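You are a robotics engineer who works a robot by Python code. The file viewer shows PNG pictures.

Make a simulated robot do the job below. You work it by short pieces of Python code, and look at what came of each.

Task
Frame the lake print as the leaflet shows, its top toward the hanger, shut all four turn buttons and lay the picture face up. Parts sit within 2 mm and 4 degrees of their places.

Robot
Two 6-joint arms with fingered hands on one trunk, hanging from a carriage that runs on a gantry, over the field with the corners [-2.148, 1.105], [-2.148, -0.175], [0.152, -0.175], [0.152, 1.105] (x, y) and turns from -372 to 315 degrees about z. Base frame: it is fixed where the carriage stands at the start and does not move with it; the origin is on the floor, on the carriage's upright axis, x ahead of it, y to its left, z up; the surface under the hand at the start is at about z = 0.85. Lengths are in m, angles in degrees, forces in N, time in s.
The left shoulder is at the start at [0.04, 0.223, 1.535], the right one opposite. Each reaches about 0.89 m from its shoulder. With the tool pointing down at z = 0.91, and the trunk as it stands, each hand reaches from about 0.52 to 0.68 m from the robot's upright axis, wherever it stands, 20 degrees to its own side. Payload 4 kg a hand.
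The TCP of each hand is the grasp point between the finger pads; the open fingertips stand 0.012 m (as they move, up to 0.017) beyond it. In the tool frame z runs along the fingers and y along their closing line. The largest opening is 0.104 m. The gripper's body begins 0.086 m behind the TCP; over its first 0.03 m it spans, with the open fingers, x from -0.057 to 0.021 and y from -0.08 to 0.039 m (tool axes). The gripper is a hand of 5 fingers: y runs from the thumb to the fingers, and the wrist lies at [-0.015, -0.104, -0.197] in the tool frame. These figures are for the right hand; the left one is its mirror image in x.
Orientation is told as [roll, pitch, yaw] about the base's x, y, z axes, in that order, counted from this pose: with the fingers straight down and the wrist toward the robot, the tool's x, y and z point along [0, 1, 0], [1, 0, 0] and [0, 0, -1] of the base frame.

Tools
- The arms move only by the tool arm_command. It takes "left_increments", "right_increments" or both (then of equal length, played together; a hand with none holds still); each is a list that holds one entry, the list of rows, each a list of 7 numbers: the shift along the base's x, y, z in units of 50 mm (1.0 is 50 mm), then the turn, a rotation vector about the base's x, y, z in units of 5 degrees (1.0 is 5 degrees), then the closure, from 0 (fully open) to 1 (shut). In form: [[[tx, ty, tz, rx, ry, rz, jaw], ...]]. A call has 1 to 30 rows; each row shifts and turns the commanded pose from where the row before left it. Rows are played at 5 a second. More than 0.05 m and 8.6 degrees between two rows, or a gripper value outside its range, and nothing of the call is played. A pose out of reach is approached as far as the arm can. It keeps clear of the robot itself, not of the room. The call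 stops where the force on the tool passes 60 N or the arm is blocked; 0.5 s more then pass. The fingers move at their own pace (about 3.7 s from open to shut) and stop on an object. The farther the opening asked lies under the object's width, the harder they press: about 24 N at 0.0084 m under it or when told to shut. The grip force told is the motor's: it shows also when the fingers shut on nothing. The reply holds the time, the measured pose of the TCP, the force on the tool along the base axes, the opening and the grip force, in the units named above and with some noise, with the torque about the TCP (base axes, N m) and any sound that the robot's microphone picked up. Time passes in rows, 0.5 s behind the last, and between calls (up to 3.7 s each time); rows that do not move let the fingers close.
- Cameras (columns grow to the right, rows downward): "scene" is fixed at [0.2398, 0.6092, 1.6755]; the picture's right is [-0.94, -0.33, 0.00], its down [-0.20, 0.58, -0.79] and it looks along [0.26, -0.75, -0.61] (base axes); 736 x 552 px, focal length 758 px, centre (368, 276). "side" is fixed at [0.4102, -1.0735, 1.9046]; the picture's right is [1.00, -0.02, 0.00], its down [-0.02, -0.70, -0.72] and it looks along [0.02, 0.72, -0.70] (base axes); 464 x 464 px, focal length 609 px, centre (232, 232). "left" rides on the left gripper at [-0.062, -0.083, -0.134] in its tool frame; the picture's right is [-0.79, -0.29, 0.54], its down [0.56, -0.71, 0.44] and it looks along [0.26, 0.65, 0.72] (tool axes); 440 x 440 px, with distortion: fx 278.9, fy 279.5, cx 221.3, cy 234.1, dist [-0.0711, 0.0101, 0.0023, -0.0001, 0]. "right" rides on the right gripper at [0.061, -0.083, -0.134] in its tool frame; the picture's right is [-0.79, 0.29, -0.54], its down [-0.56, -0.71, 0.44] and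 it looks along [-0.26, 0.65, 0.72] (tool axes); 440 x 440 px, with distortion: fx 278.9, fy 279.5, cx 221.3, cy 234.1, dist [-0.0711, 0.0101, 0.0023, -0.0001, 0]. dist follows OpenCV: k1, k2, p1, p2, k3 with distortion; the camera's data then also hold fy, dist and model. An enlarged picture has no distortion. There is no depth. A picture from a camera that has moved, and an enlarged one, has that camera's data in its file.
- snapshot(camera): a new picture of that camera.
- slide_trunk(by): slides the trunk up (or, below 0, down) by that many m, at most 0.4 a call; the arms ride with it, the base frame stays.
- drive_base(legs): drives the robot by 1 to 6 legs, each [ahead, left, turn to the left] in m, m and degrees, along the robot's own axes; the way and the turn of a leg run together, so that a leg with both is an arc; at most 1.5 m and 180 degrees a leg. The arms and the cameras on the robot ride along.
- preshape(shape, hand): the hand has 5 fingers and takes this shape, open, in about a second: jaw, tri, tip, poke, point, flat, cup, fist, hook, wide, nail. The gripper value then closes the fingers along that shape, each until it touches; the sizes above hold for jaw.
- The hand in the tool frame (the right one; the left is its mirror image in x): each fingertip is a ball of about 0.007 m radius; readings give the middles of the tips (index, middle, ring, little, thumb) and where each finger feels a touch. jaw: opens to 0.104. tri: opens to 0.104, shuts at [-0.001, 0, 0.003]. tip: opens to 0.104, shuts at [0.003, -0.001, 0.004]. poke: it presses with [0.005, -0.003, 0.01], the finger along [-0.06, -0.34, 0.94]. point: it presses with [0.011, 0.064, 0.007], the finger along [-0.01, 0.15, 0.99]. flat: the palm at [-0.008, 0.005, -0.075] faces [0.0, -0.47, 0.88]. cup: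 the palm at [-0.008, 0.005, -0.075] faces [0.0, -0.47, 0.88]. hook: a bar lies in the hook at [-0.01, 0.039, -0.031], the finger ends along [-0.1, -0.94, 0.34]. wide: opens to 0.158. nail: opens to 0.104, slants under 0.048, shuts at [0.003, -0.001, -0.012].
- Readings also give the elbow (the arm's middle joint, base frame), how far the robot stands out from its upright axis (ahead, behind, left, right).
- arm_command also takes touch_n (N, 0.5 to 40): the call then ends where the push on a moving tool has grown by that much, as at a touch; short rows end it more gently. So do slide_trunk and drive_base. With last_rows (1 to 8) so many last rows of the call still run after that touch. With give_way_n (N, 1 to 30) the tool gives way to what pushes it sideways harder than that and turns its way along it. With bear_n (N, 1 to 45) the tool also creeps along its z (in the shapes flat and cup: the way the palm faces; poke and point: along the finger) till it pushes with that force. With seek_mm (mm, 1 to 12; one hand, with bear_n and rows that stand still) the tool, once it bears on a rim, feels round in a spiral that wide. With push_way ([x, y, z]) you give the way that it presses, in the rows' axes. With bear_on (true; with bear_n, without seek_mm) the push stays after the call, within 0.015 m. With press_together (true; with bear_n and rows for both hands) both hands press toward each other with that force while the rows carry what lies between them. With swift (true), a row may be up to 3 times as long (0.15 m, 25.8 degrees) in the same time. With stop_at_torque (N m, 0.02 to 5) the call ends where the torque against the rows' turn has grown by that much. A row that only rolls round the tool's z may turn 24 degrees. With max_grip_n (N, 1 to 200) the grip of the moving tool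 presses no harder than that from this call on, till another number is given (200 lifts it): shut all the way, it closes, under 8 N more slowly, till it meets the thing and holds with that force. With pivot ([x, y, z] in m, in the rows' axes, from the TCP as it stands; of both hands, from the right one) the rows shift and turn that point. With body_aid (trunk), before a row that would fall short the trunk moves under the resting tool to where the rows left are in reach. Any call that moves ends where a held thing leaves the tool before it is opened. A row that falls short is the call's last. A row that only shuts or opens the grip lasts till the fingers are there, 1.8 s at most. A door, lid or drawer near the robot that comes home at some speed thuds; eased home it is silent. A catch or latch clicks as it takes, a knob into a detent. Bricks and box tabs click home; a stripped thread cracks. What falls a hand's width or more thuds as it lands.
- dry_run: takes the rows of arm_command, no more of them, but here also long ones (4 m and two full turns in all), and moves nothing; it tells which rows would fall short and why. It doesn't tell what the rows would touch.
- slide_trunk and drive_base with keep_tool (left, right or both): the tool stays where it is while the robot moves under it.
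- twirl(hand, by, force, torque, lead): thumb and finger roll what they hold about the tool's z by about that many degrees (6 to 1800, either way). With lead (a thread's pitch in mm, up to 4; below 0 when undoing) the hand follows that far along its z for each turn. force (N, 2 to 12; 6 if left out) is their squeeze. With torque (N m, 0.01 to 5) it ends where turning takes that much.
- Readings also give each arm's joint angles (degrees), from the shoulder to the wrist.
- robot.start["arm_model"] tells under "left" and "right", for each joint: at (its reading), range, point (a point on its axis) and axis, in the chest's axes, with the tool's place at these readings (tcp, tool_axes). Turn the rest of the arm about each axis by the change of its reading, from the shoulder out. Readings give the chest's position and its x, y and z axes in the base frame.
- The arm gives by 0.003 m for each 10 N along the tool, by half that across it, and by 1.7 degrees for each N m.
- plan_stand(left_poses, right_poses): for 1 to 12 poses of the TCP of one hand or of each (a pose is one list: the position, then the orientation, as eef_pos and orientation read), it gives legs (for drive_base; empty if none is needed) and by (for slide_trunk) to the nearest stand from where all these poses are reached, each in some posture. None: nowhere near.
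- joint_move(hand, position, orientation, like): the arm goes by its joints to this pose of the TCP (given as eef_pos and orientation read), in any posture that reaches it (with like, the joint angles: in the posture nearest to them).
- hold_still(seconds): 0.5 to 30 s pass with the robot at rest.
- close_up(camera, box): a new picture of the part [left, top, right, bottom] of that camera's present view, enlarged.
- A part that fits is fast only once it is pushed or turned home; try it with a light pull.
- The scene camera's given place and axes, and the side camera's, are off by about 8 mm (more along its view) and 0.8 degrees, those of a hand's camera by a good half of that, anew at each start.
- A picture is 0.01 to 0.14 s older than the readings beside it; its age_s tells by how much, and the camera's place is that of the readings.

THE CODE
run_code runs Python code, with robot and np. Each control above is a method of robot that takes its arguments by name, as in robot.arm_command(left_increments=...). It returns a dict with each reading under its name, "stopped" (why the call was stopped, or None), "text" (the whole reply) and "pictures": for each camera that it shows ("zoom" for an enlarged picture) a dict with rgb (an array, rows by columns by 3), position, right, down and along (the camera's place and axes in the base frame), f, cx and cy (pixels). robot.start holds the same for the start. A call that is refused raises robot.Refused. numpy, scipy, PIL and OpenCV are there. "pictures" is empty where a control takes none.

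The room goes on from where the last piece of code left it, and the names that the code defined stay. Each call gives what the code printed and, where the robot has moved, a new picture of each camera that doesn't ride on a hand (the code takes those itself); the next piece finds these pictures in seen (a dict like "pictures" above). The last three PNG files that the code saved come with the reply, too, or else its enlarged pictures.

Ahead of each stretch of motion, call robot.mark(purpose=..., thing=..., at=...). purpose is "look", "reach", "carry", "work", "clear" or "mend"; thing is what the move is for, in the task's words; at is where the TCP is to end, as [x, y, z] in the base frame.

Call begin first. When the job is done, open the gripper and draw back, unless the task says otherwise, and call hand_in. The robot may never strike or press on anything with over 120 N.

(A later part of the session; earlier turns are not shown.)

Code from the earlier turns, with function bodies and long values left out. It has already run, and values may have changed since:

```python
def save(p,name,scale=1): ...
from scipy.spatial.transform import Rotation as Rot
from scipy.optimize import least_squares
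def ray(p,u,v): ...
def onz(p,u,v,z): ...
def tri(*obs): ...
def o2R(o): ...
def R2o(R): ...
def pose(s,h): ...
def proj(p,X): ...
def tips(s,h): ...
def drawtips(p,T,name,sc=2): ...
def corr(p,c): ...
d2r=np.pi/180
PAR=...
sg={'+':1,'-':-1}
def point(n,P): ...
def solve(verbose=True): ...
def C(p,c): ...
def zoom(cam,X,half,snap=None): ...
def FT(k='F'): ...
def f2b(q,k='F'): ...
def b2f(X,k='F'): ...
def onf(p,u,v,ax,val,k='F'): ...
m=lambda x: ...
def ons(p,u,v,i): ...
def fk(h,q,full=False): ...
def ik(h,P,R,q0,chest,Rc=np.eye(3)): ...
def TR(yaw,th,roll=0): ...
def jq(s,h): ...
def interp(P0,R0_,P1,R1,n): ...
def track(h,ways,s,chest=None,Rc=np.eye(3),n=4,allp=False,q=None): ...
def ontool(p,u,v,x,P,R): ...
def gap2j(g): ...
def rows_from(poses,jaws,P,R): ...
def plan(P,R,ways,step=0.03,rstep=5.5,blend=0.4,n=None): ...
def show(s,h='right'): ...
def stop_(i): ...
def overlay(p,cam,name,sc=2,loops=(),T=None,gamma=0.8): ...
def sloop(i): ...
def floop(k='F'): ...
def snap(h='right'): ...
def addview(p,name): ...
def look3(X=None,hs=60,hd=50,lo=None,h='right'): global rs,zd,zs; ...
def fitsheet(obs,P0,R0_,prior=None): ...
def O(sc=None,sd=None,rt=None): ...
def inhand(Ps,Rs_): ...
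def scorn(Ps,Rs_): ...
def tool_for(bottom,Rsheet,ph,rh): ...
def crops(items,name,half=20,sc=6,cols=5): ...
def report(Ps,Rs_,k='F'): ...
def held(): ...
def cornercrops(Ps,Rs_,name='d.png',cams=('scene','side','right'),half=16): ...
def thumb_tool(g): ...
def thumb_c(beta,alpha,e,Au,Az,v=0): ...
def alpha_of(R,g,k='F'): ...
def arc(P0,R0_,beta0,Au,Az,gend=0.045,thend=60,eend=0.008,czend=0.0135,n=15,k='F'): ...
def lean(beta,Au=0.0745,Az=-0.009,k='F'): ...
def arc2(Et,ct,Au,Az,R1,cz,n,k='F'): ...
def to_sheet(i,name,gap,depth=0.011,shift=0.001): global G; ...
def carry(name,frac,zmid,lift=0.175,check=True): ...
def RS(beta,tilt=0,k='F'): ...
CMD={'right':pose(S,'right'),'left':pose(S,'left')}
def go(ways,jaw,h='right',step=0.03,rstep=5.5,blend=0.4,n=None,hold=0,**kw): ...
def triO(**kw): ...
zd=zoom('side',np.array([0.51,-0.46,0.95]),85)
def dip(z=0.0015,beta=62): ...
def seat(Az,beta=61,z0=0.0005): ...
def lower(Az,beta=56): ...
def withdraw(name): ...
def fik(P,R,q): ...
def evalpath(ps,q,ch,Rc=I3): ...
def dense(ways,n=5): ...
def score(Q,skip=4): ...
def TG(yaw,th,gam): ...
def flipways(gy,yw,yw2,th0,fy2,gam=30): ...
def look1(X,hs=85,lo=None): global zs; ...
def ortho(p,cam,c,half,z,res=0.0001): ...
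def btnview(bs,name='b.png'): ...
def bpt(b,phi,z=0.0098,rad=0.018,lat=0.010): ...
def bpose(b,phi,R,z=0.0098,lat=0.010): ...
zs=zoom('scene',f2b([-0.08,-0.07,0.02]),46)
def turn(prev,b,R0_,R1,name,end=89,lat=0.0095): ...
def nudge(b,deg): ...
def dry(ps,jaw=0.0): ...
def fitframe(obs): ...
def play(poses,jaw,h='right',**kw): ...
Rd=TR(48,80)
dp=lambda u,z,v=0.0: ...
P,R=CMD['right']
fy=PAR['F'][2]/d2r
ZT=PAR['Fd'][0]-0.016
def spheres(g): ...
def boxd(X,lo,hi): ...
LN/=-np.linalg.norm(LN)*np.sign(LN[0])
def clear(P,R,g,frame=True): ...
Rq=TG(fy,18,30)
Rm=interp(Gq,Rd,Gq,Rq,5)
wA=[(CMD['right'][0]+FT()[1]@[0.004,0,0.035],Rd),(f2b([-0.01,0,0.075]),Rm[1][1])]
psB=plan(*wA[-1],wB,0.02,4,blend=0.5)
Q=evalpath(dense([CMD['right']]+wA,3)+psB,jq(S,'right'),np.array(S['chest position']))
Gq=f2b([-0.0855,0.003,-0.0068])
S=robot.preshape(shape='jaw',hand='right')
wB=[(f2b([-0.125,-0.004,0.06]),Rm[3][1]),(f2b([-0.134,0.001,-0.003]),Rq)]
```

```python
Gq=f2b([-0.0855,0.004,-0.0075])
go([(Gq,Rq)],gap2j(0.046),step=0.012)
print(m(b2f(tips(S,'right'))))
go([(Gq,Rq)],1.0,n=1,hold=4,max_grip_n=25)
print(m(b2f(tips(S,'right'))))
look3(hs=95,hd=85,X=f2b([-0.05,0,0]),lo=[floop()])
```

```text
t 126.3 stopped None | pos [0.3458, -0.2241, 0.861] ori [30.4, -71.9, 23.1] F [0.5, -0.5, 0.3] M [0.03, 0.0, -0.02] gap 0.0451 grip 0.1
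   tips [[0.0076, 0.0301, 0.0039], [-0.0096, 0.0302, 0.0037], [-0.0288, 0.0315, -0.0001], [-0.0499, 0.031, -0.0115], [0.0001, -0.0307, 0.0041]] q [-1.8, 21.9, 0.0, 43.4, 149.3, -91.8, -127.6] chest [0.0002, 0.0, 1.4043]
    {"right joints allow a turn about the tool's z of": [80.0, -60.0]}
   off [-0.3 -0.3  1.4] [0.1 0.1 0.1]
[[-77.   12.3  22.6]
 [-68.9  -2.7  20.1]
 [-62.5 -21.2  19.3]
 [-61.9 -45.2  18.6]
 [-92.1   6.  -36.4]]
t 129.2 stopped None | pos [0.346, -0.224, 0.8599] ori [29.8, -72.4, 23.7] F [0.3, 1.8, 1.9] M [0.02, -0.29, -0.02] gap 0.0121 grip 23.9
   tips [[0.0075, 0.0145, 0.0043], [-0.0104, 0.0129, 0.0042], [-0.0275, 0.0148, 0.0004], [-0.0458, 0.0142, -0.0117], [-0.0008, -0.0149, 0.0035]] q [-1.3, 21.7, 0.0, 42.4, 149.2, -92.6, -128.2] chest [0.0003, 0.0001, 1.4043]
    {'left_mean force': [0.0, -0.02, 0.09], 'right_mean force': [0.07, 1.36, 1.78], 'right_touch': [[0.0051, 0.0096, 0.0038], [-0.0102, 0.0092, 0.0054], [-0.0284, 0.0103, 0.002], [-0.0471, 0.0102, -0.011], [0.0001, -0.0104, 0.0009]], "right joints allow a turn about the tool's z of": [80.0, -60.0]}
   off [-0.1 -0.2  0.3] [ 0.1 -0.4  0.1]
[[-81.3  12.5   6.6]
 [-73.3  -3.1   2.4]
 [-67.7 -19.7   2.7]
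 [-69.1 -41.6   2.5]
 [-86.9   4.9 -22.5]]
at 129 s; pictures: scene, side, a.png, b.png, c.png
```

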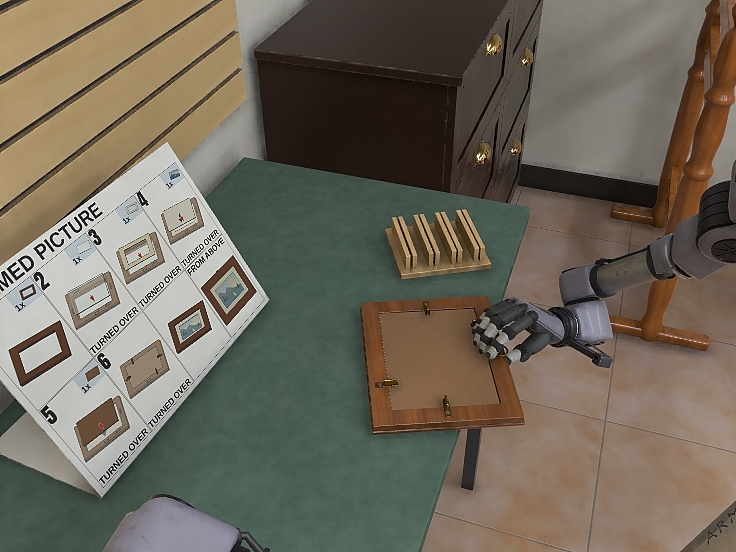

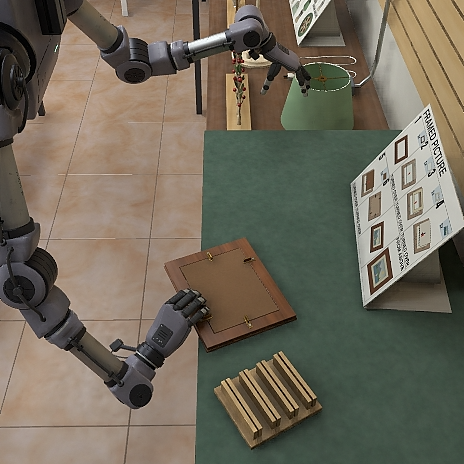

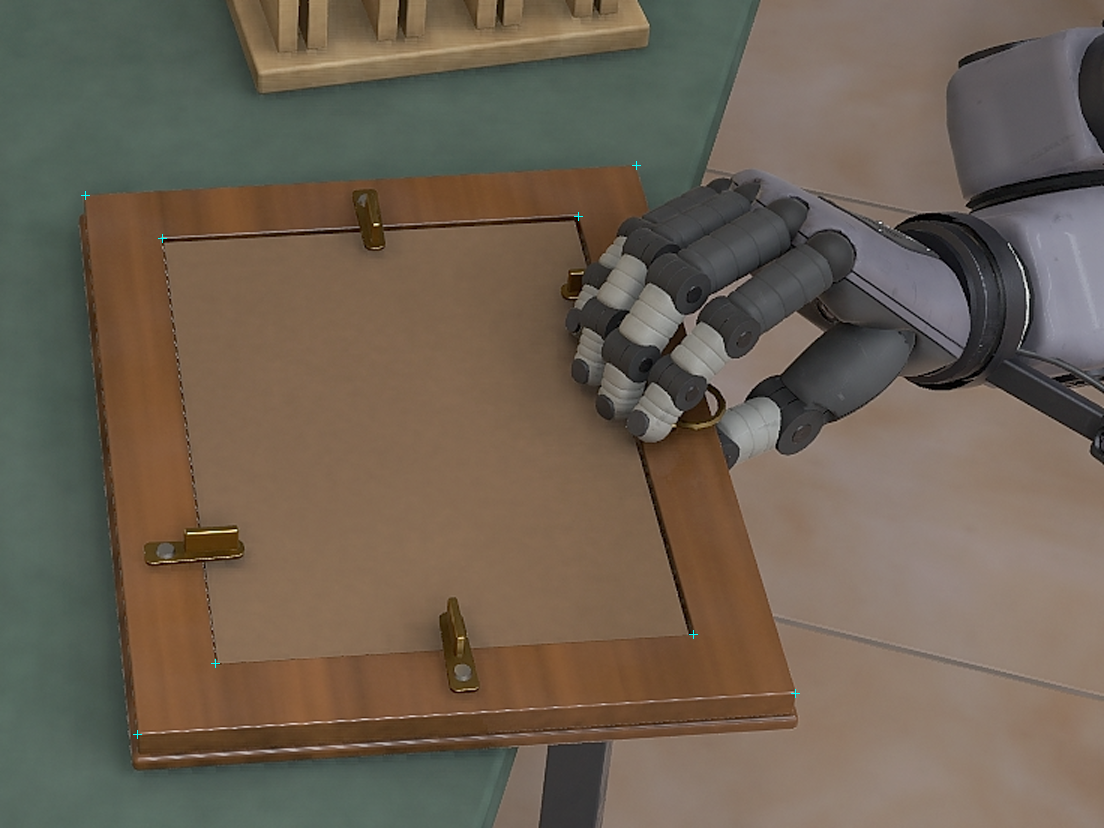

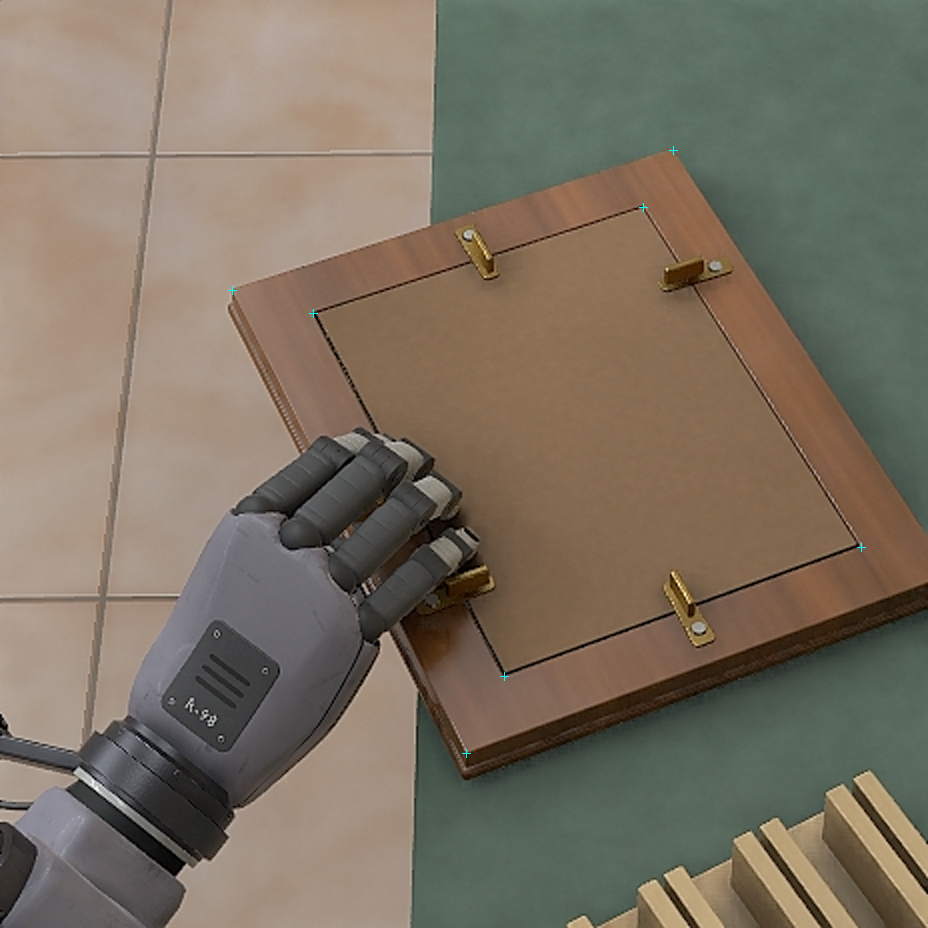

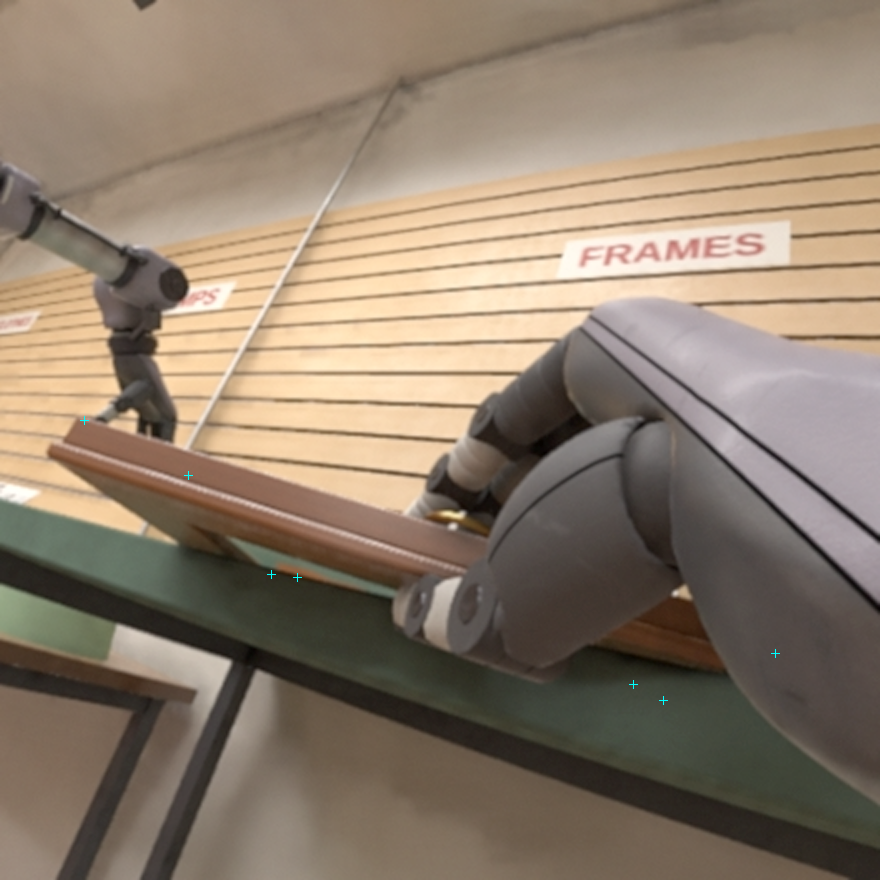

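```python
Hh=np.array([0.1045,0,-0.016]);g0=b2f(CMD['right'][0])
def Ry(b): return Rot.from_euler('y',b,degrees=True).as_matrix()
def upose(b): return f2b(Hh+Ry(b)@(g0-Hh)),TG(fy,b+np.interp(b,[0,55,90],[18,2,-3]),30)
def fr_at(b): return f2b(Hh-Ry(b)@Hh),FT()[1]@Ry(b)
oh,ow=PAR['Fd'][1:3]
FC={}
for a in '+-':
    for b in '+-':
        FC['b'+a+b]=np.array([sg[a]*oh/2,sg[b]*ow/2,0]);FC['f'+a+b]=np.array([sg[a]*(oh/2+.0005),sg[b]*(ow/2+.0005),-0.0158]);FC['i'+a+b]=np.array([sg[a]*PAR['Fd'][3]/2,sg[b]*PAR['Fd'][4]/2,0])
def fcorn(P,R): return [P+R@v for k,v in FC.items() if k[0]!='i']
robot.mark(purpose='carry',thing='picture frame',at=[0.6,-0.16,0.885])
play([upose(b) for b in [1.5,4.5,9,14,19,24,29,34,39,44,48,50]],1.0)
Pf,Rf=fr_at(50);print(m((tips(S,'right')-Pf)@Rf))
look3(hs=120,hd=100,X=Pf,lo=[fcorn(Pf,Rf)])
```

```text
t 132.1 stopped None | pos [0.4148, -0.1931, 1.0026] ori [30.2, -36.6, 23.2] F [-0.6, 0.1, -3.6] M [-0.06, 0.1, 0.06] gap 0.0108 grip 24.4
   tips [[0.0068, 0.0148, 0.006], [-0.0104, 0.0129, 0.0042], [-0.0275, 0.0138, -0.0002], [-0.0462, 0.0137, -0.0124], [0.001, -0.0132, 0.0019]] q [-18.6, 31.9, 0.0, 118.8, 92.0, -36.7, -38.9] chest [-0.0001, -0.0001, 1.4043]
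    {'right_touch': [[0.0058, 0.0105, 0.0052], [-0.0087, 0.0081, 0.0024], [-0.0276, 0.007, 0.0006], None, [0.0024, -0.0079, 0.0017]], "right joints allow a turn about the tool's z of": [100.0, -110.0]}
   off [0.4 1.2 0.4] [ 0.2  0.  -0.1]
[[-82.6  13.7   8.2]
 [-75.7  -2.    5.8]
 [-70.9 -19.    6.4]
 [-72.1 -41.3   6.3]
 [-84.9   6.7 -19.8]]
at 132 s; pictures: scene, side, a.png, b.png, c.png
```

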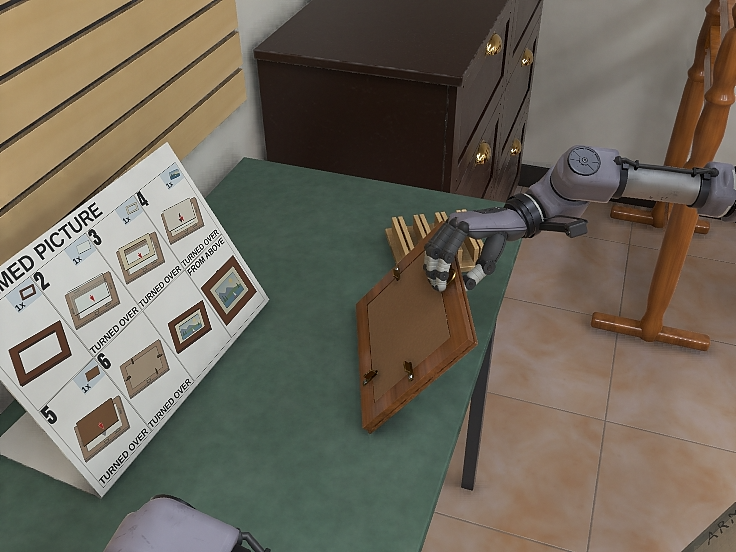

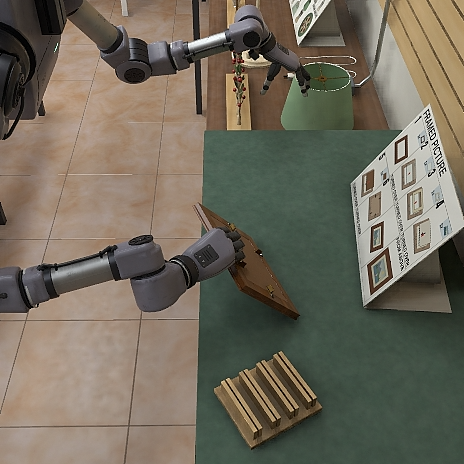

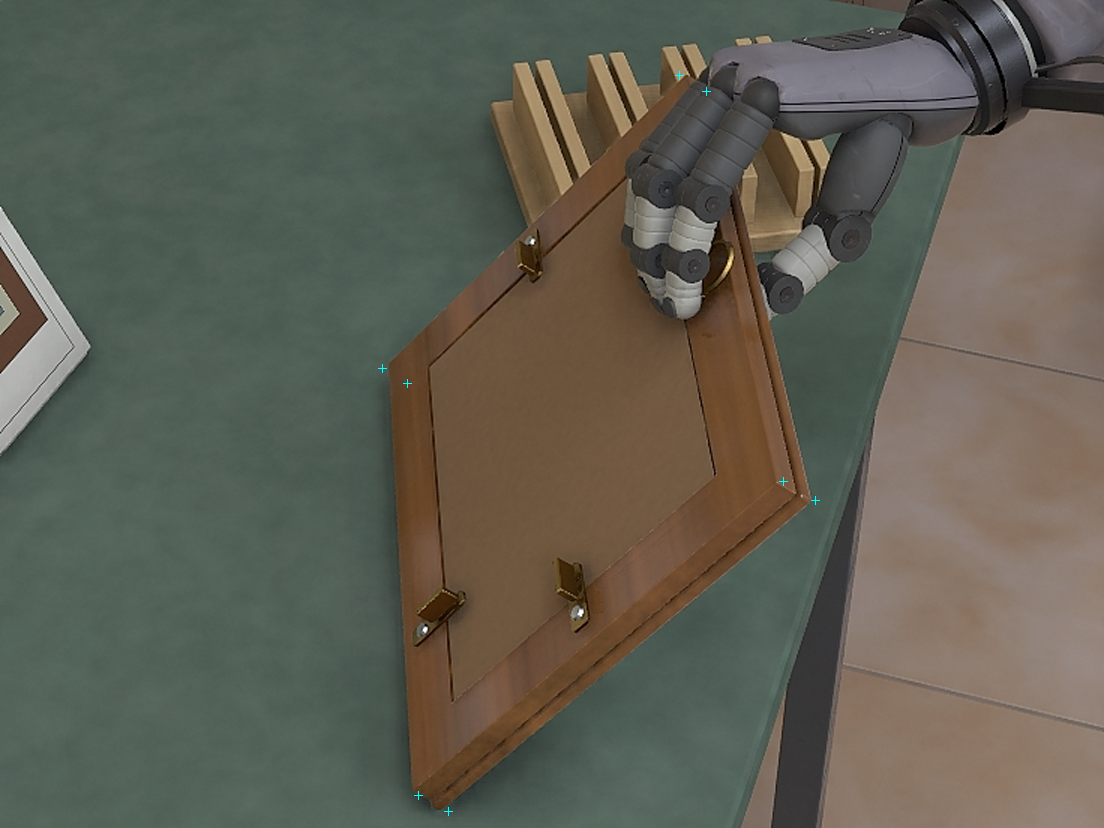

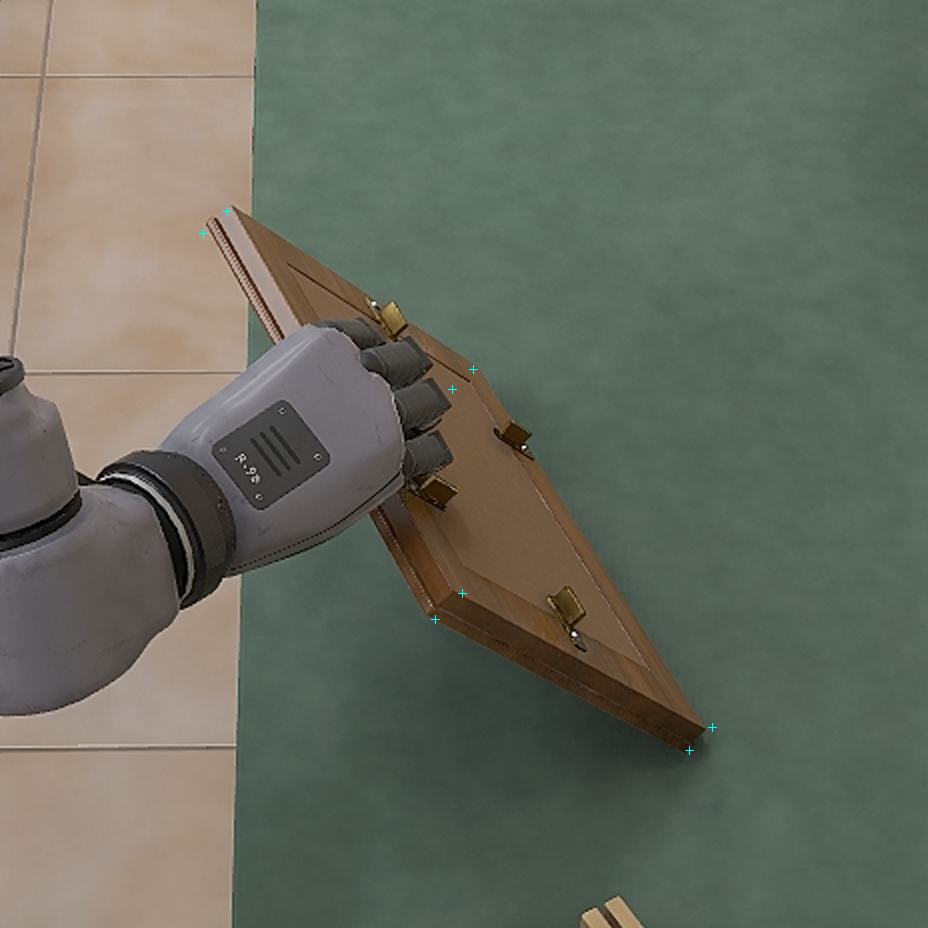

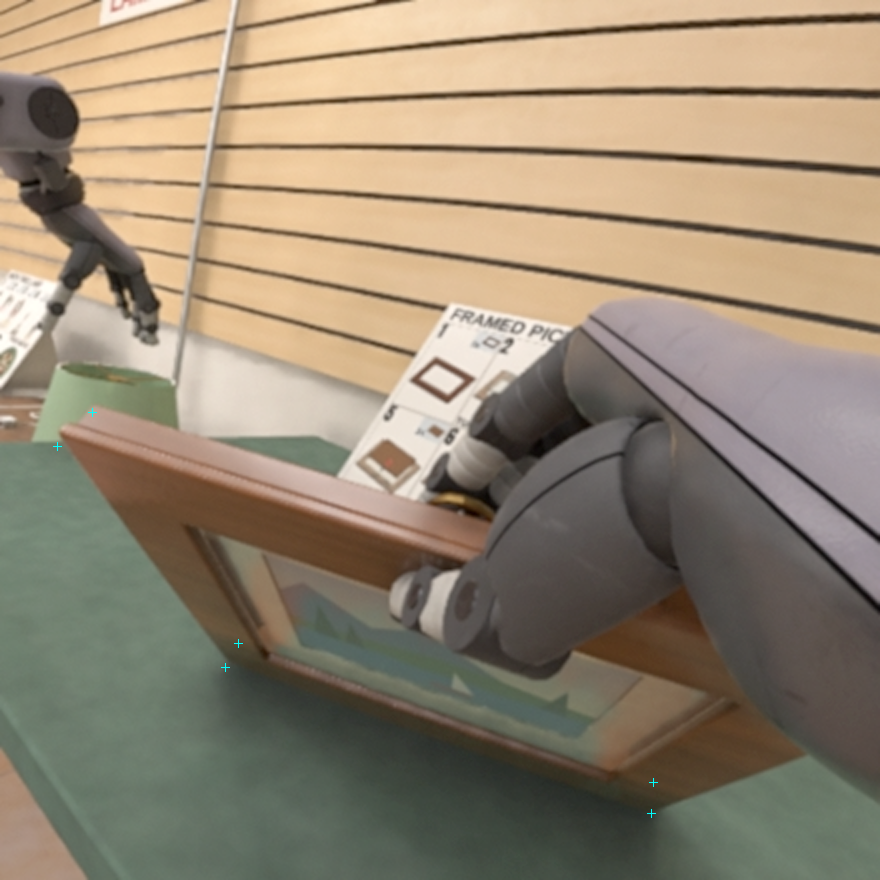

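```python
def fitfr(obs,P0,R0_):
    qs=[C(p,c) for n,c,p,u,v in obs]
    def f(x):
        Pp=P0+x[:3];Rr=Rot.from_rotvec(x[3:]).as_matrix()@R0_
        return np.r_[np.ravel([(proj(q,Pp+Rr@FC[n])[0]-[u,v]) for q,(n,c,p,u,v) in zip(qs,obs)]),x[:3]/0.05,x[3:]/0.5]
    r=least_squares(f,np.zeros(6),x_scale=0.01);Pp=P0+r.x[:3];Rr=Rot.from_rotvec(r.x[3:]).as_matrix()@R0_
    print('res',np.round(r.fun[:-6],1));print('yaw,roll,beta',np.round(Rot.from_matrix(Rr).as_euler('ZXY',degrees=True),1),'centre',Pp)
    print({k:m(Pp+Rr@v-[0,0,ZT]).tolist() for k,v in FC.items() if k[0]=='b'});print('tips in frame',m((tips(S,'right')-Pp)@Rr).tolist())
    return Pp,Rr
Pf,Rf=fitfr(O({'b+-':(388,367),'b++':(413,792),'i+-':(429,366),'i++':(453,701),'i-+':(716,473),'b--':(687,76)},{'b-+':(232,205),'b--':(458,592),'b+-':(707,729),'i-+':(286,263)}),Pf,Rf)
P,R=CMD['right'];ps=[]
w=np.array([1,2,3,3,3,3,3,3,2,1.]);
for s in np.cumsum(w)/w.sum():
    b=50+40*s;z=P[2]+0.19*(np.sin(b*d2r)-np.sin(50*d2r))+0.009*(np.cos(b*d2r)-np.cos(50*d2r))+0.012*s
    ps.append((np.array([P[0]+(0.421-P[0])*s,P[1]+0.008*s,z]),TG(fy+(18-fy)*s,53.45+(87-53.45)*s,30)))
pf=(Pf-pose(S,'right')[0])@pose(S,'right')[1];rf=pose(S,'right')[1].T@Rf
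play(ps,1.0)
P,R=pose(S,'right');Pf,Rf=P+R@pf,R@rf
look3(hs=125,hd=105,X=Pf,lo=[fcorn(Pf,Rf)])
```

```text
res [ 0.4 -0.6  0.1 -0.8 -1.1  1.2 -0.2  0.9 -0.1 -0.1 -0.9 -0.9 -0.7 -0.  -1.7  0.1 -0.1  0.5  0.1  0. ]
yaw,roll,beta [22.2  0.3 50.2] centre [ 0.4711 -0.1739  0.9427]
{'b++': [483.5, -28.8, 12.6], 'b+-': [581.3, -267.9, 11.1], 'b-+': [361.0, -79.9, 172.0], 'b--': [458.8, -319.0, 170.4]}
tips in frame [[-81.5, 13.0, 7.2], [-74.5, -2.7, 5.2], [-69.5, -19.7, 6.1], [-70.5, -42.0, 6.4], [-83.7, 5.5, -20.6]]
t 134.5 stopped None | pos [0.4214, -0.185, 1.0531] ori [30.1, -3.1, 17.8] F [-0.2, -1.3, -5.9] M [0.0, 0.06, -0.02] gap 0.0108 grip 24.4
   tips [[0.0077, 0.0139, 0.0039], [-0.0104, 0.0129, 0.0042], [-0.0268, 0.0103, -0.0003], [-0.0462, 0.0137, -0.0124], [-0.0002, -0.0116, 0.0023]] q [-2.8, 18.6, 0.0, 130.2, 49.0, -82.8, 13.1] chest [0.0, 0.0001, 1.4043]
    {'right_touch': [[0.0054, 0.0103, 0.0032], [-0.0081, 0.0094, 0.0022], [-0.0259, 0.005, -0.0005], None, [-0.001, -0.0079, 0.0013]], "right joints allow a turn about the tool's z of": [40.0, -90.0]}
   off [0.4 1.  0.1] [ 0.1 -0.1 -0.2]
at 134 s; pictures: scene, side, a.png, b.png, c.png
```

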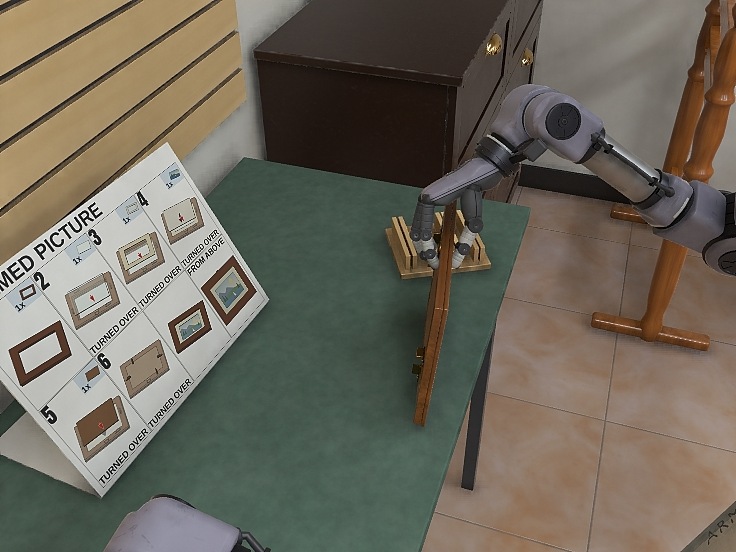

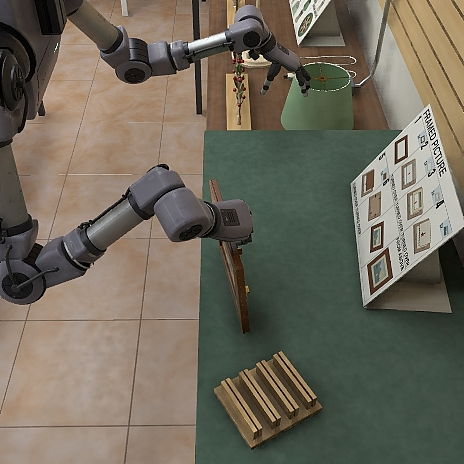

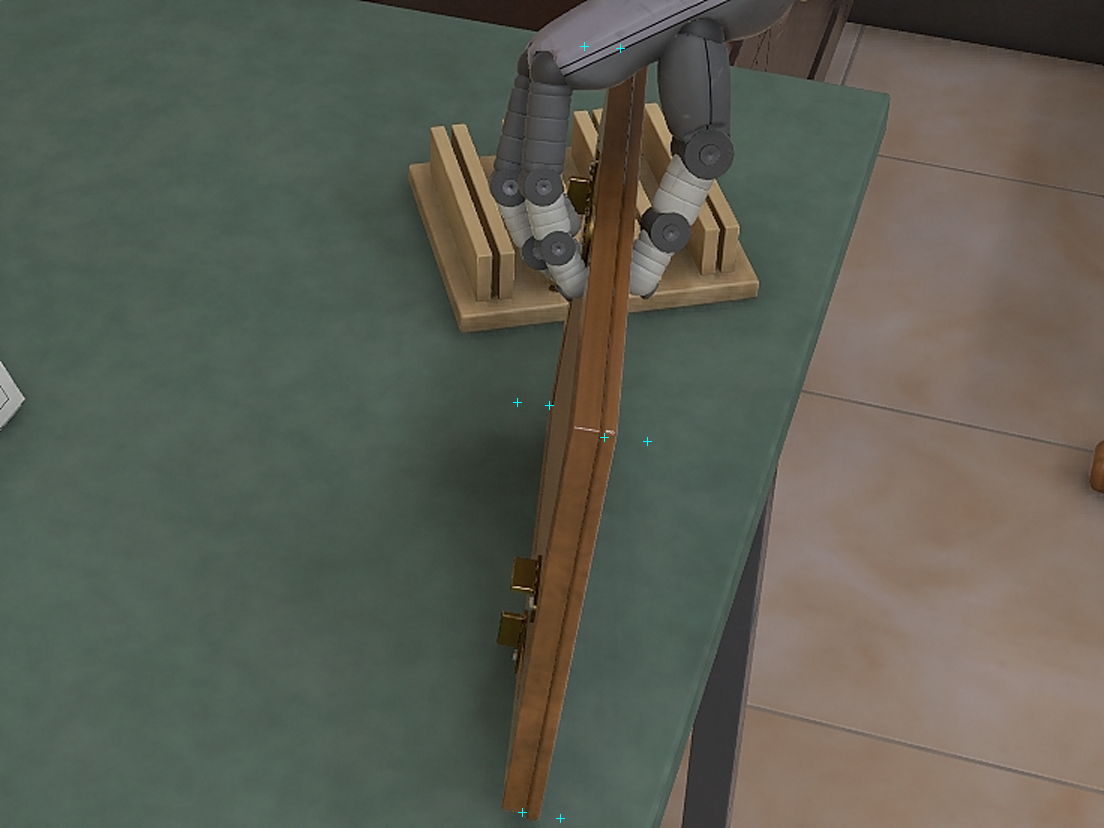

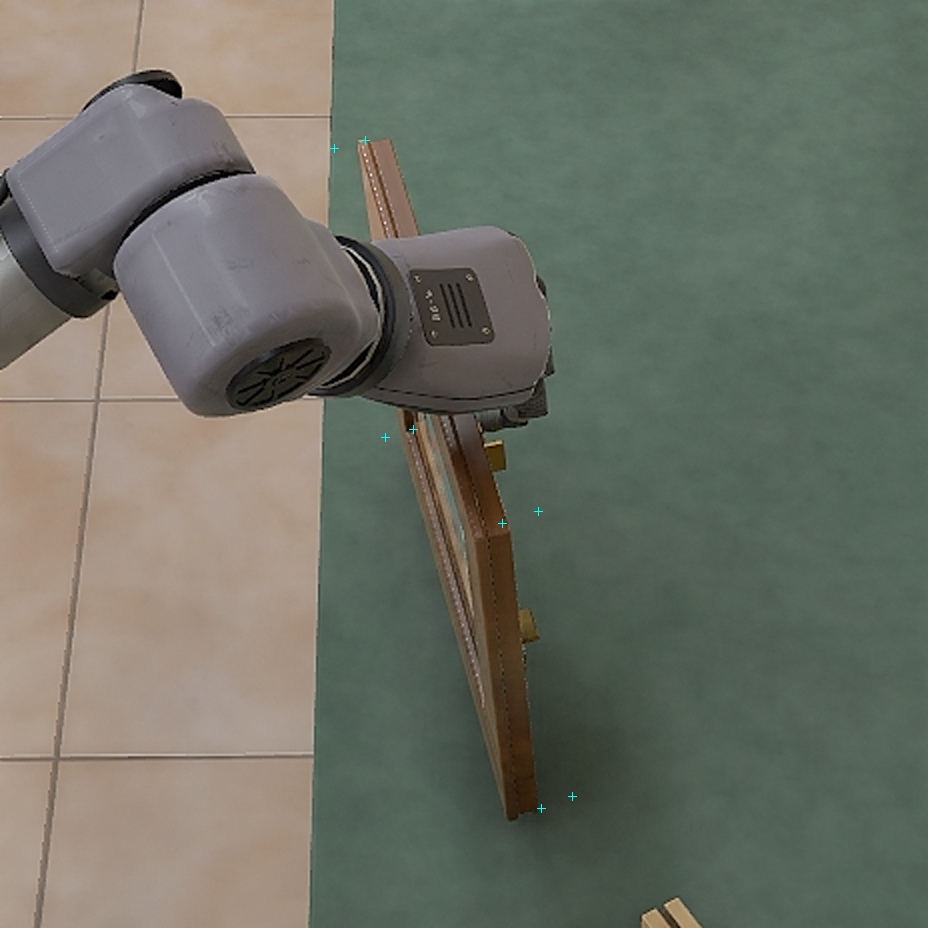

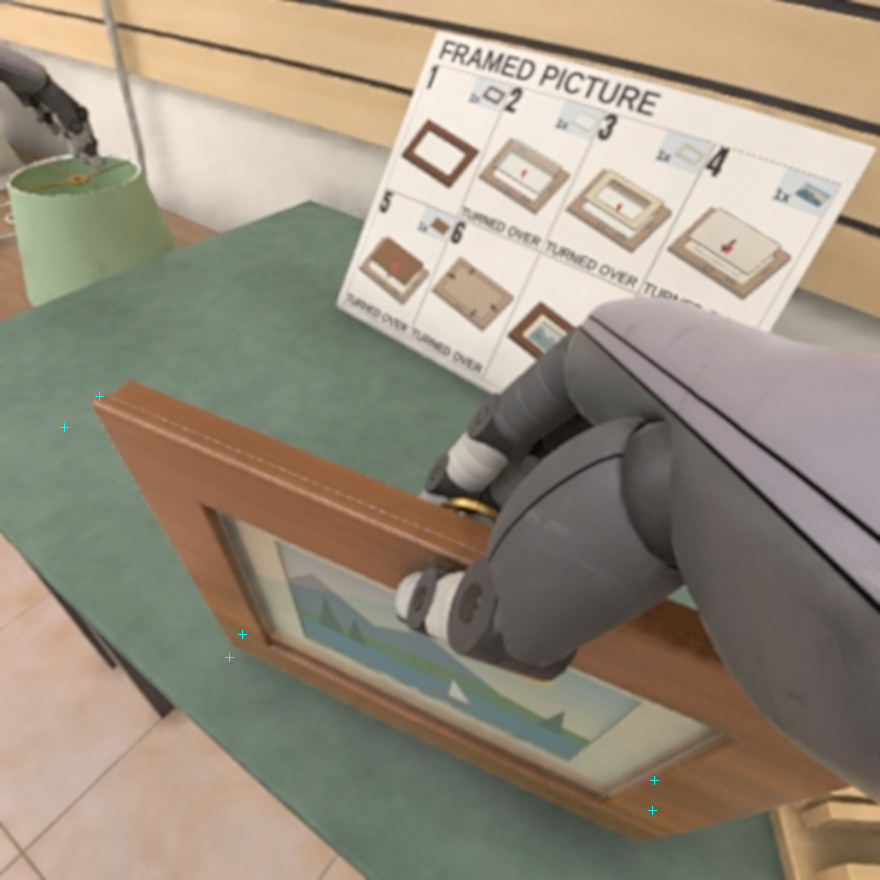

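```python
Pf,Rf=fitfr(O({'b-+':(574,427),'f-+':(616,433),'b++':(502,808),'f++':(539,820)},{'b-+':(391,139),'f-+':(358,141),'b--':(510,532),'f--':(473,537),'b+-':(538,810),'f+-':(508,821)},{'b-+':(129,380),'f-+':(91,402)}),Pf,Rf)
P,R=pose(S,'right');pf=(Pf-P)@R;rf=R.T@Rf
```

```text
res [-1.  -0.1  0.1  0.3 -0.1  1.1  0.5 -1.5 -1.  -0.4 -0.5  1.2 -0.4 -0.6 -0.1  1.   0.5 -0.  -0.4 -1.1 -0.3 -1.6  0.7  1.1]
yaw,roll,beta [11.4  1.1 84.6] centre [ 0.4364 -0.1863  0.9682]
{'b++': [420.1, -55.7, 16.5], 'b+-': [471.1, -308.9, 11.3], 'b-+': [401.7, -63.6, 222.9], 'b--': [452.7, -316.8, 217.8]}
tips in frame [[-85.6, 16.0, 6.5], [-76.4, 0.4, 6.9], [-72.4, -16.3, 6.0], [-73.2, -38.6, 11.9], [-84.2, 5.5, -18.1]]
at 134 s; pictures: none, as the robot has not moved
```

```python
ly=11.0;RL=Rot.from_euler('z',ly,degrees=True).as_matrix();A0=np.array([0.424,-0.186,ZT+0.0005])
def flay(b):   # frame pose at elevation b (90 upright, 0 face up)
    Rr=RL@Ry(180-b);tab=np.array([oh/2-0.0208,0,0.011]);bt=np.arctan2(0.011,0.0208)/d2r
    if b>=bt: return A0-Rr@np.array([oh/2,0,0]),Rr
    return A0+RL@[np.hypot(0.011,0.0208),0,0]-Rr@tab,Rr
def ixt(g): return np.array([0.0063+0.045*g,0.0075+0.49*g,0.004])
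def ixa(R,g):
    k=(g*1000-22)/82;a=(R@np.array([0,8.5-14*k,-13.4-2.5*k]))@RL;return np.arctan2(a[2],a[0])
ix0=(tips(S,'right')[0]-Pf)@Rf;de0=oh/2+ix0[0]
def rigid(b,rel=0):
    Pp,Rr=flay(b);Rt=Rr@Ry(-rel)@rf.T;return Pp+Rr@(-rf.T@pf),Rt
e0=de0-0.007*(np.pi/2-ixa(rigid(90)[1],0.014));print(de0,e0)
def loose(b,R,g,e):
    Pp,Rr=flay(b);al=ixa(R,g);br=b*d2r
    if br>=al: c=Pp+Rr@[-oh/2+e+0.007*(br-al),ix0[1],0.007]
    else: c=Pp+Rr@[-oh/2,ix0[1],0]+RL@(-e*np.array([np.cos(al),0,np.sin(al)])-0.007*np.array([-np.sin(al),0,np.cos(al)]))
    return c-R@ixt(g),R
p1=plan(*CMD['right'],[rigid(89)],n=3)+[rigid(b,rel) for b,rel in [(86,0),(82,1),(77,2),(72,4),(67,6),(62,8)]]
Ra=p1[-1][1];Re=TG(ly+1,122,30);rv=Rot.from_matrix(Re@Ra.T).as_rotvec()
bs=[58,54,50,46,42,38,34,30,26,22,18,14.5,11.5,9,7.5];p2=[];g2=[]
for i,b in enumerate(bs):
    g=min(0.056,0.019+0.005*i);p2.append(loose(b,Rot.from_rotvec(rv*min(1,(i+1)/9)).as_matrix()@Ra,g,e0));g2.append(g)
Q=evalpath([CMD['right']]+p1+p2,jq(S,'right'),np.array(S['chest position']))
for (p,r_),g,q,b in zip(p1+p2,[0.014]*len(p1)+g2,Q[1:],[93,91,89,86,82,77,72,67,62]+bs):
    nm,c,rr=spheres(g);Pp,Rr=flay(b);d=boxd((p+c@r_.T-Pp)@Rr,[-oh/2,-ow/2,-0.016],[oh/2,ow/2,0])-rr
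    print(b,np.round(p,3),np.round(R2o(r_)),np.round(q),clear(p,r_,g,False),'al',round(ixa(r_,g)/d2r),{n:int(round(1000*x)) for n,x in zip(nm,d) if x<0.008})
print(dry(p1+p2))
```

```text
0.018106683268434107 0.012612050428653591
93 [ 0.421 -0.185  1.05 ] [30. -1. 18.] [ -2.  17. 130.  48. -86.  13.] {'table': ('rg', 179), 'leaflet': ('ltP', 319)} al 49 {'th': -16, 'thIP': -4}
91 [ 0.42  -0.182  1.044] [30.  2. 18.] [  0.  14. 128.  45. -90.  14.] {'table': ('rg', 172), 'leaflet': ('ltP', 316)} al 46 {'th': -9, 'thIP': -2, 'ix': 7, 'md': 8}
89 [ 0.42  -0.181  1.041] [30.  3. 17.] [  1.  13. 128.  44. -92.  14.] {'table': ('rg', 169), 'leaflet': ('ltP', 314)} al 44 {'th': -2, 'thIP': 5, 'ix': 0, 'md': 1, 'rg': 3, 'lt': 7}
86 [ 0.43  -0.179  1.041] [30.  6. 17.] [  4.  11. 125.  43. -97.  14.] {'table': ('rg', 168), 'leaflet': ('ltP', 304)} al 41 {'th': -2, 'thIP': 5, 'ix': 0, 'md': 1, 'rg': 3, 'lt': 7}
82 [ 0.443 -0.176  1.04 ] [30.  9. 18.] [   8.    9.  121.   41. -101.   14.] {'table': ('rg', 166), 'leaflet': ('ltP', 292)} al 38 {'th': -2, 'thIP': 5, 'ix': 0, 'md': 1, 'rg': 3, 'lt': 7}
77 [ 0.459 -0.173  1.038] [31. 13. 18.] [  13.    6.  115.   39. -104.   14.] {'table': ('rg', 163), 'leaflet': ('ltP', 275)} al 34 {'th': -2, 'thIP': 6, 'ix': 0, 'md': 2, 'rg': 3, 'lt': 7}
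72 [ 0.474 -0.17   1.034] [31. 16. 18.] [  17.    4.  109.   37. -106.   13.] {'table': ('lt', 158), 'leaflet': ('ltP', 258)} al 31 {'th': -2, 'thIP': 6, 'ix': 0, 'md': 2, 'rg': 4, 'lt': 7}
67 [ 0.49  -0.167  1.028] [32. 19. 18.] [  21.    3.  103.   35. -107.   13.] {'table': ('lt', 152), 'leaflet': ('ltP', 242)} al 28 {'th': -2, 'thIP': 7, 'ix': 0, 'md': 2, 'rg': 4, 'lt': 8}
62 [ 0.505 -0.164  1.022] [32. 22. 18.] [  24.    2.   97.   33. -108.   12.] {'table': ('lt', 145), 'leaflet': ('ltP', 225)} al 25 {'th': -3, 'thIP': 7, 'ix': 0, 'md': 2, 'rg': 5}
58 [ 0.514 -0.162  1.016] [32. 23. 17.] [  26.    1.   93.   32. -107.   11.] {'table': ('lt', 138), 'leaflet': ('mdP', 214)} al 27 {'th': 2, 'ix': 0, 'md': 3, 'rg': 5, 'ixD': 7}
54 [ 0.523 -0.161  1.01 ] [32. 24. 17.] [  27.    0.   90.   30. -106.   11.] {'table': ('lt', 130), 'leaflet': ('mdP', 202)} al 29 {'th': 6, 'ix': 0, 'md': 3, 'rg': 6, 'ixD': 6}
50 [ 0.531 -0.159  1.003] [31. 26. 16.] [  29.   -0.   86.   29. -105.   11.] {'table': ('lt', 122), 'leaflet': ('mdP', 190)} al 31 {'ix': 0, 'md': 3, 'rg': 6, 'ixD': 4}
46 [ 0.539 -0.158  0.996] [31. 27. 15.] [  31.   -0.   82.   28. -103.   10.] {'table': ('lt', 113), 'leaflet': ('mdP', 178)} al 33 {'ix': 0, 'md': 4, 'rg': 6, 'ixD': 3, 'ltP': 7}
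42 [ 0.546 -0.157  0.988] [31. 28. 15.] [  32.   -1.   78.   27. -102.   10.] {'table': ('lt', 104), 'leaflet': ('mdP', 166)} al 36 {'ix': 0, 'md': 4, 'rg': 7, 'ixD': 1, 'ltP': 3}
38 [ 0.553 -0.155  0.979] [31. 29. 14.] [  34.   -1.   74.   26. -100.   10.] {'table': ('lt', 94), 'leaflet': ('mdP', 155)} al 39 {'ix': 0, 'md': 4, 'rg': 7, 'ixD': 0, 'ltP': 0}
34 [ 0.56  -0.154  0.969] [31. 30. 13.] [ 35.  -2.  69.  25. -98.   9.] {'table': ('lt', 82), 'leaflet': ('mdP', 142)} al 42 {'ix': 2, 'md': 6, 'ixD': 0, 'ltP': -1}
30 [ 0.566 -0.153  0.958] [30. 31. 13.] [ 37.  -2.  64.  24. -96.   9.] {'table': ('lt', 69), 'leaflet': ('mdP', 130)} al 45 {'ix': 3, 'md': 8, 'ixD': 0, 'ltP': -3}
26 [ 0.573 -0.151  0.947] [30. 32. 12.] [ 39.  -2.  59.  23. -93.   9.] {'table': ('lt', 58), 'leaflet': ('mdP', 119)} al 45 {'ix': 4, 'ixD': 0, 'ltP': -4}
22 [ 0.579 -0.15   0.936] [30. 32. 12.] [ 41.  -2.  54.  23. -90.   7.] {'table': ('lt', 46), 'leaflet': ('mdP', 108)} al 45 {'ix': 4, 'ixD': 0, 'ltP': -4}
18 [ 0.584 -0.149  0.924] [30. 32. 12.] [ 42.  -2.  48.  23. -87.   6.] {'table': ('lt', 34), 'leaflet': ('mdP', 98)} al 45 {'ix': 5, 'ixD': 0, 'ltP': -4}
14.5 [ 0.587 -0.148  0.913] [30. 32. 12.] [ 44.  -2.  43.  23. -83.   5.] {'table': ('lt', 23), 'leaflet': ('mdP', 89)} al 45 {'ix': 5, 'ixD': 0, 'ltP': -4, 'palmL': 8}
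11.5 [ 0.59  -0.148  0.903] [30. 32. 12.] [ 46.  -2.  37.  24. -80.   3.] {'table': ('lt', 14), 'leaflet': ('mdP', 82)} al 45 {'ix': 6, 'ixD': 0, 'ltP': -4, 'palmL': 7}
9 [ 0.592 -0.147  0.895] [30. 32. 12.] [ 48.  -2.  32.  24. -77.   2.] {'table': ('lt', 6), 'leaflet': ('mdP', 77)} al 45 {'th': 6, 'ix': 6, 'ixD': 0, 'ltP': -4, 'palmL': 7}
7.5 [ 0.593 -0.147  0.891] [30. 32. 12.] [ 50.  -2.  28.  24. -75.   1.] {'table': ('lt', 1), 'leaflet': ('mdP', 74)} al 45 {'th': 5, 'ix': 6, 'ixD': 0, 'ltP': -4, 'palmL': 7}
every row is in reach
at 134 s; pictures: scene, side
```

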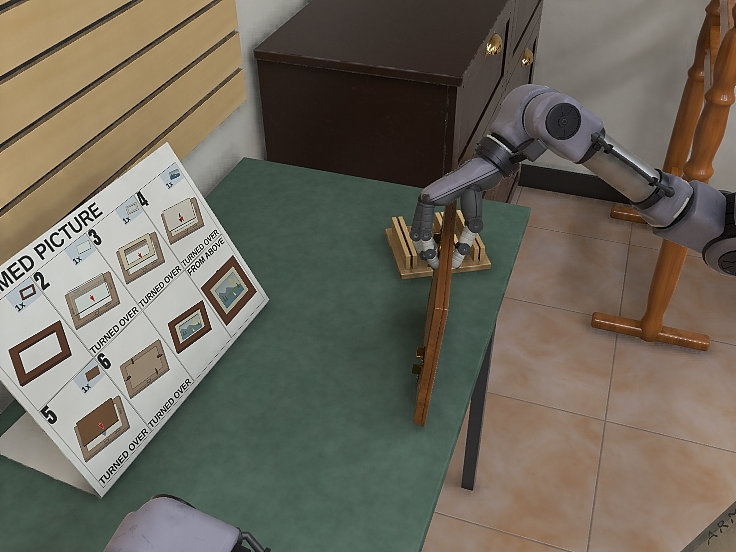

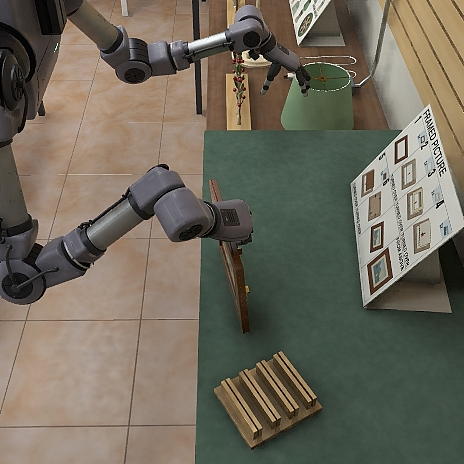

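```python
play(p1,1.0)
Pf,Rf=flay(62)
look3(hs=125,hd=105,X=Pf,lo=[fcorn(Pf,Rf)])
```

```text
t 136.7 stopped None | pos [0.5039, -0.1635, 1.0215] ori [32.1, 22.6, 18.5] F [1.3, 0.7, 4.1] M [0.04, 0.17, 0.03] gap 0.0115 grip 23.6
   tips [[0.0077, 0.0139, 0.0039], [-0.0104, 0.0129, 0.0042], [-0.0268, 0.0103, -0.0003], [-0.0462, 0.0137, -0.0124], [0.0009, -0.0121, 0.0022]] q [24.4, 1.7, 0.0, 96.7, 33.3, -108.3, 11.7] chest [0.0004, 0.0, 1.4043]
    {'right_touch': [[0.0065, 0.0112, 0.0032], [-0.0082, 0.01, 0.0016], [-0.0266, 0.0055, -0.0006], None, [0.0008, -0.0064, 0.0018]], "right joints allow a turn about the tool's z of": [30.0, -70.0]}
   off [-0.8  0.8 -0.4] [0.  0.3 0.5]
at 137 s; pictures: scene, side, a.png, b.png, c.png
```

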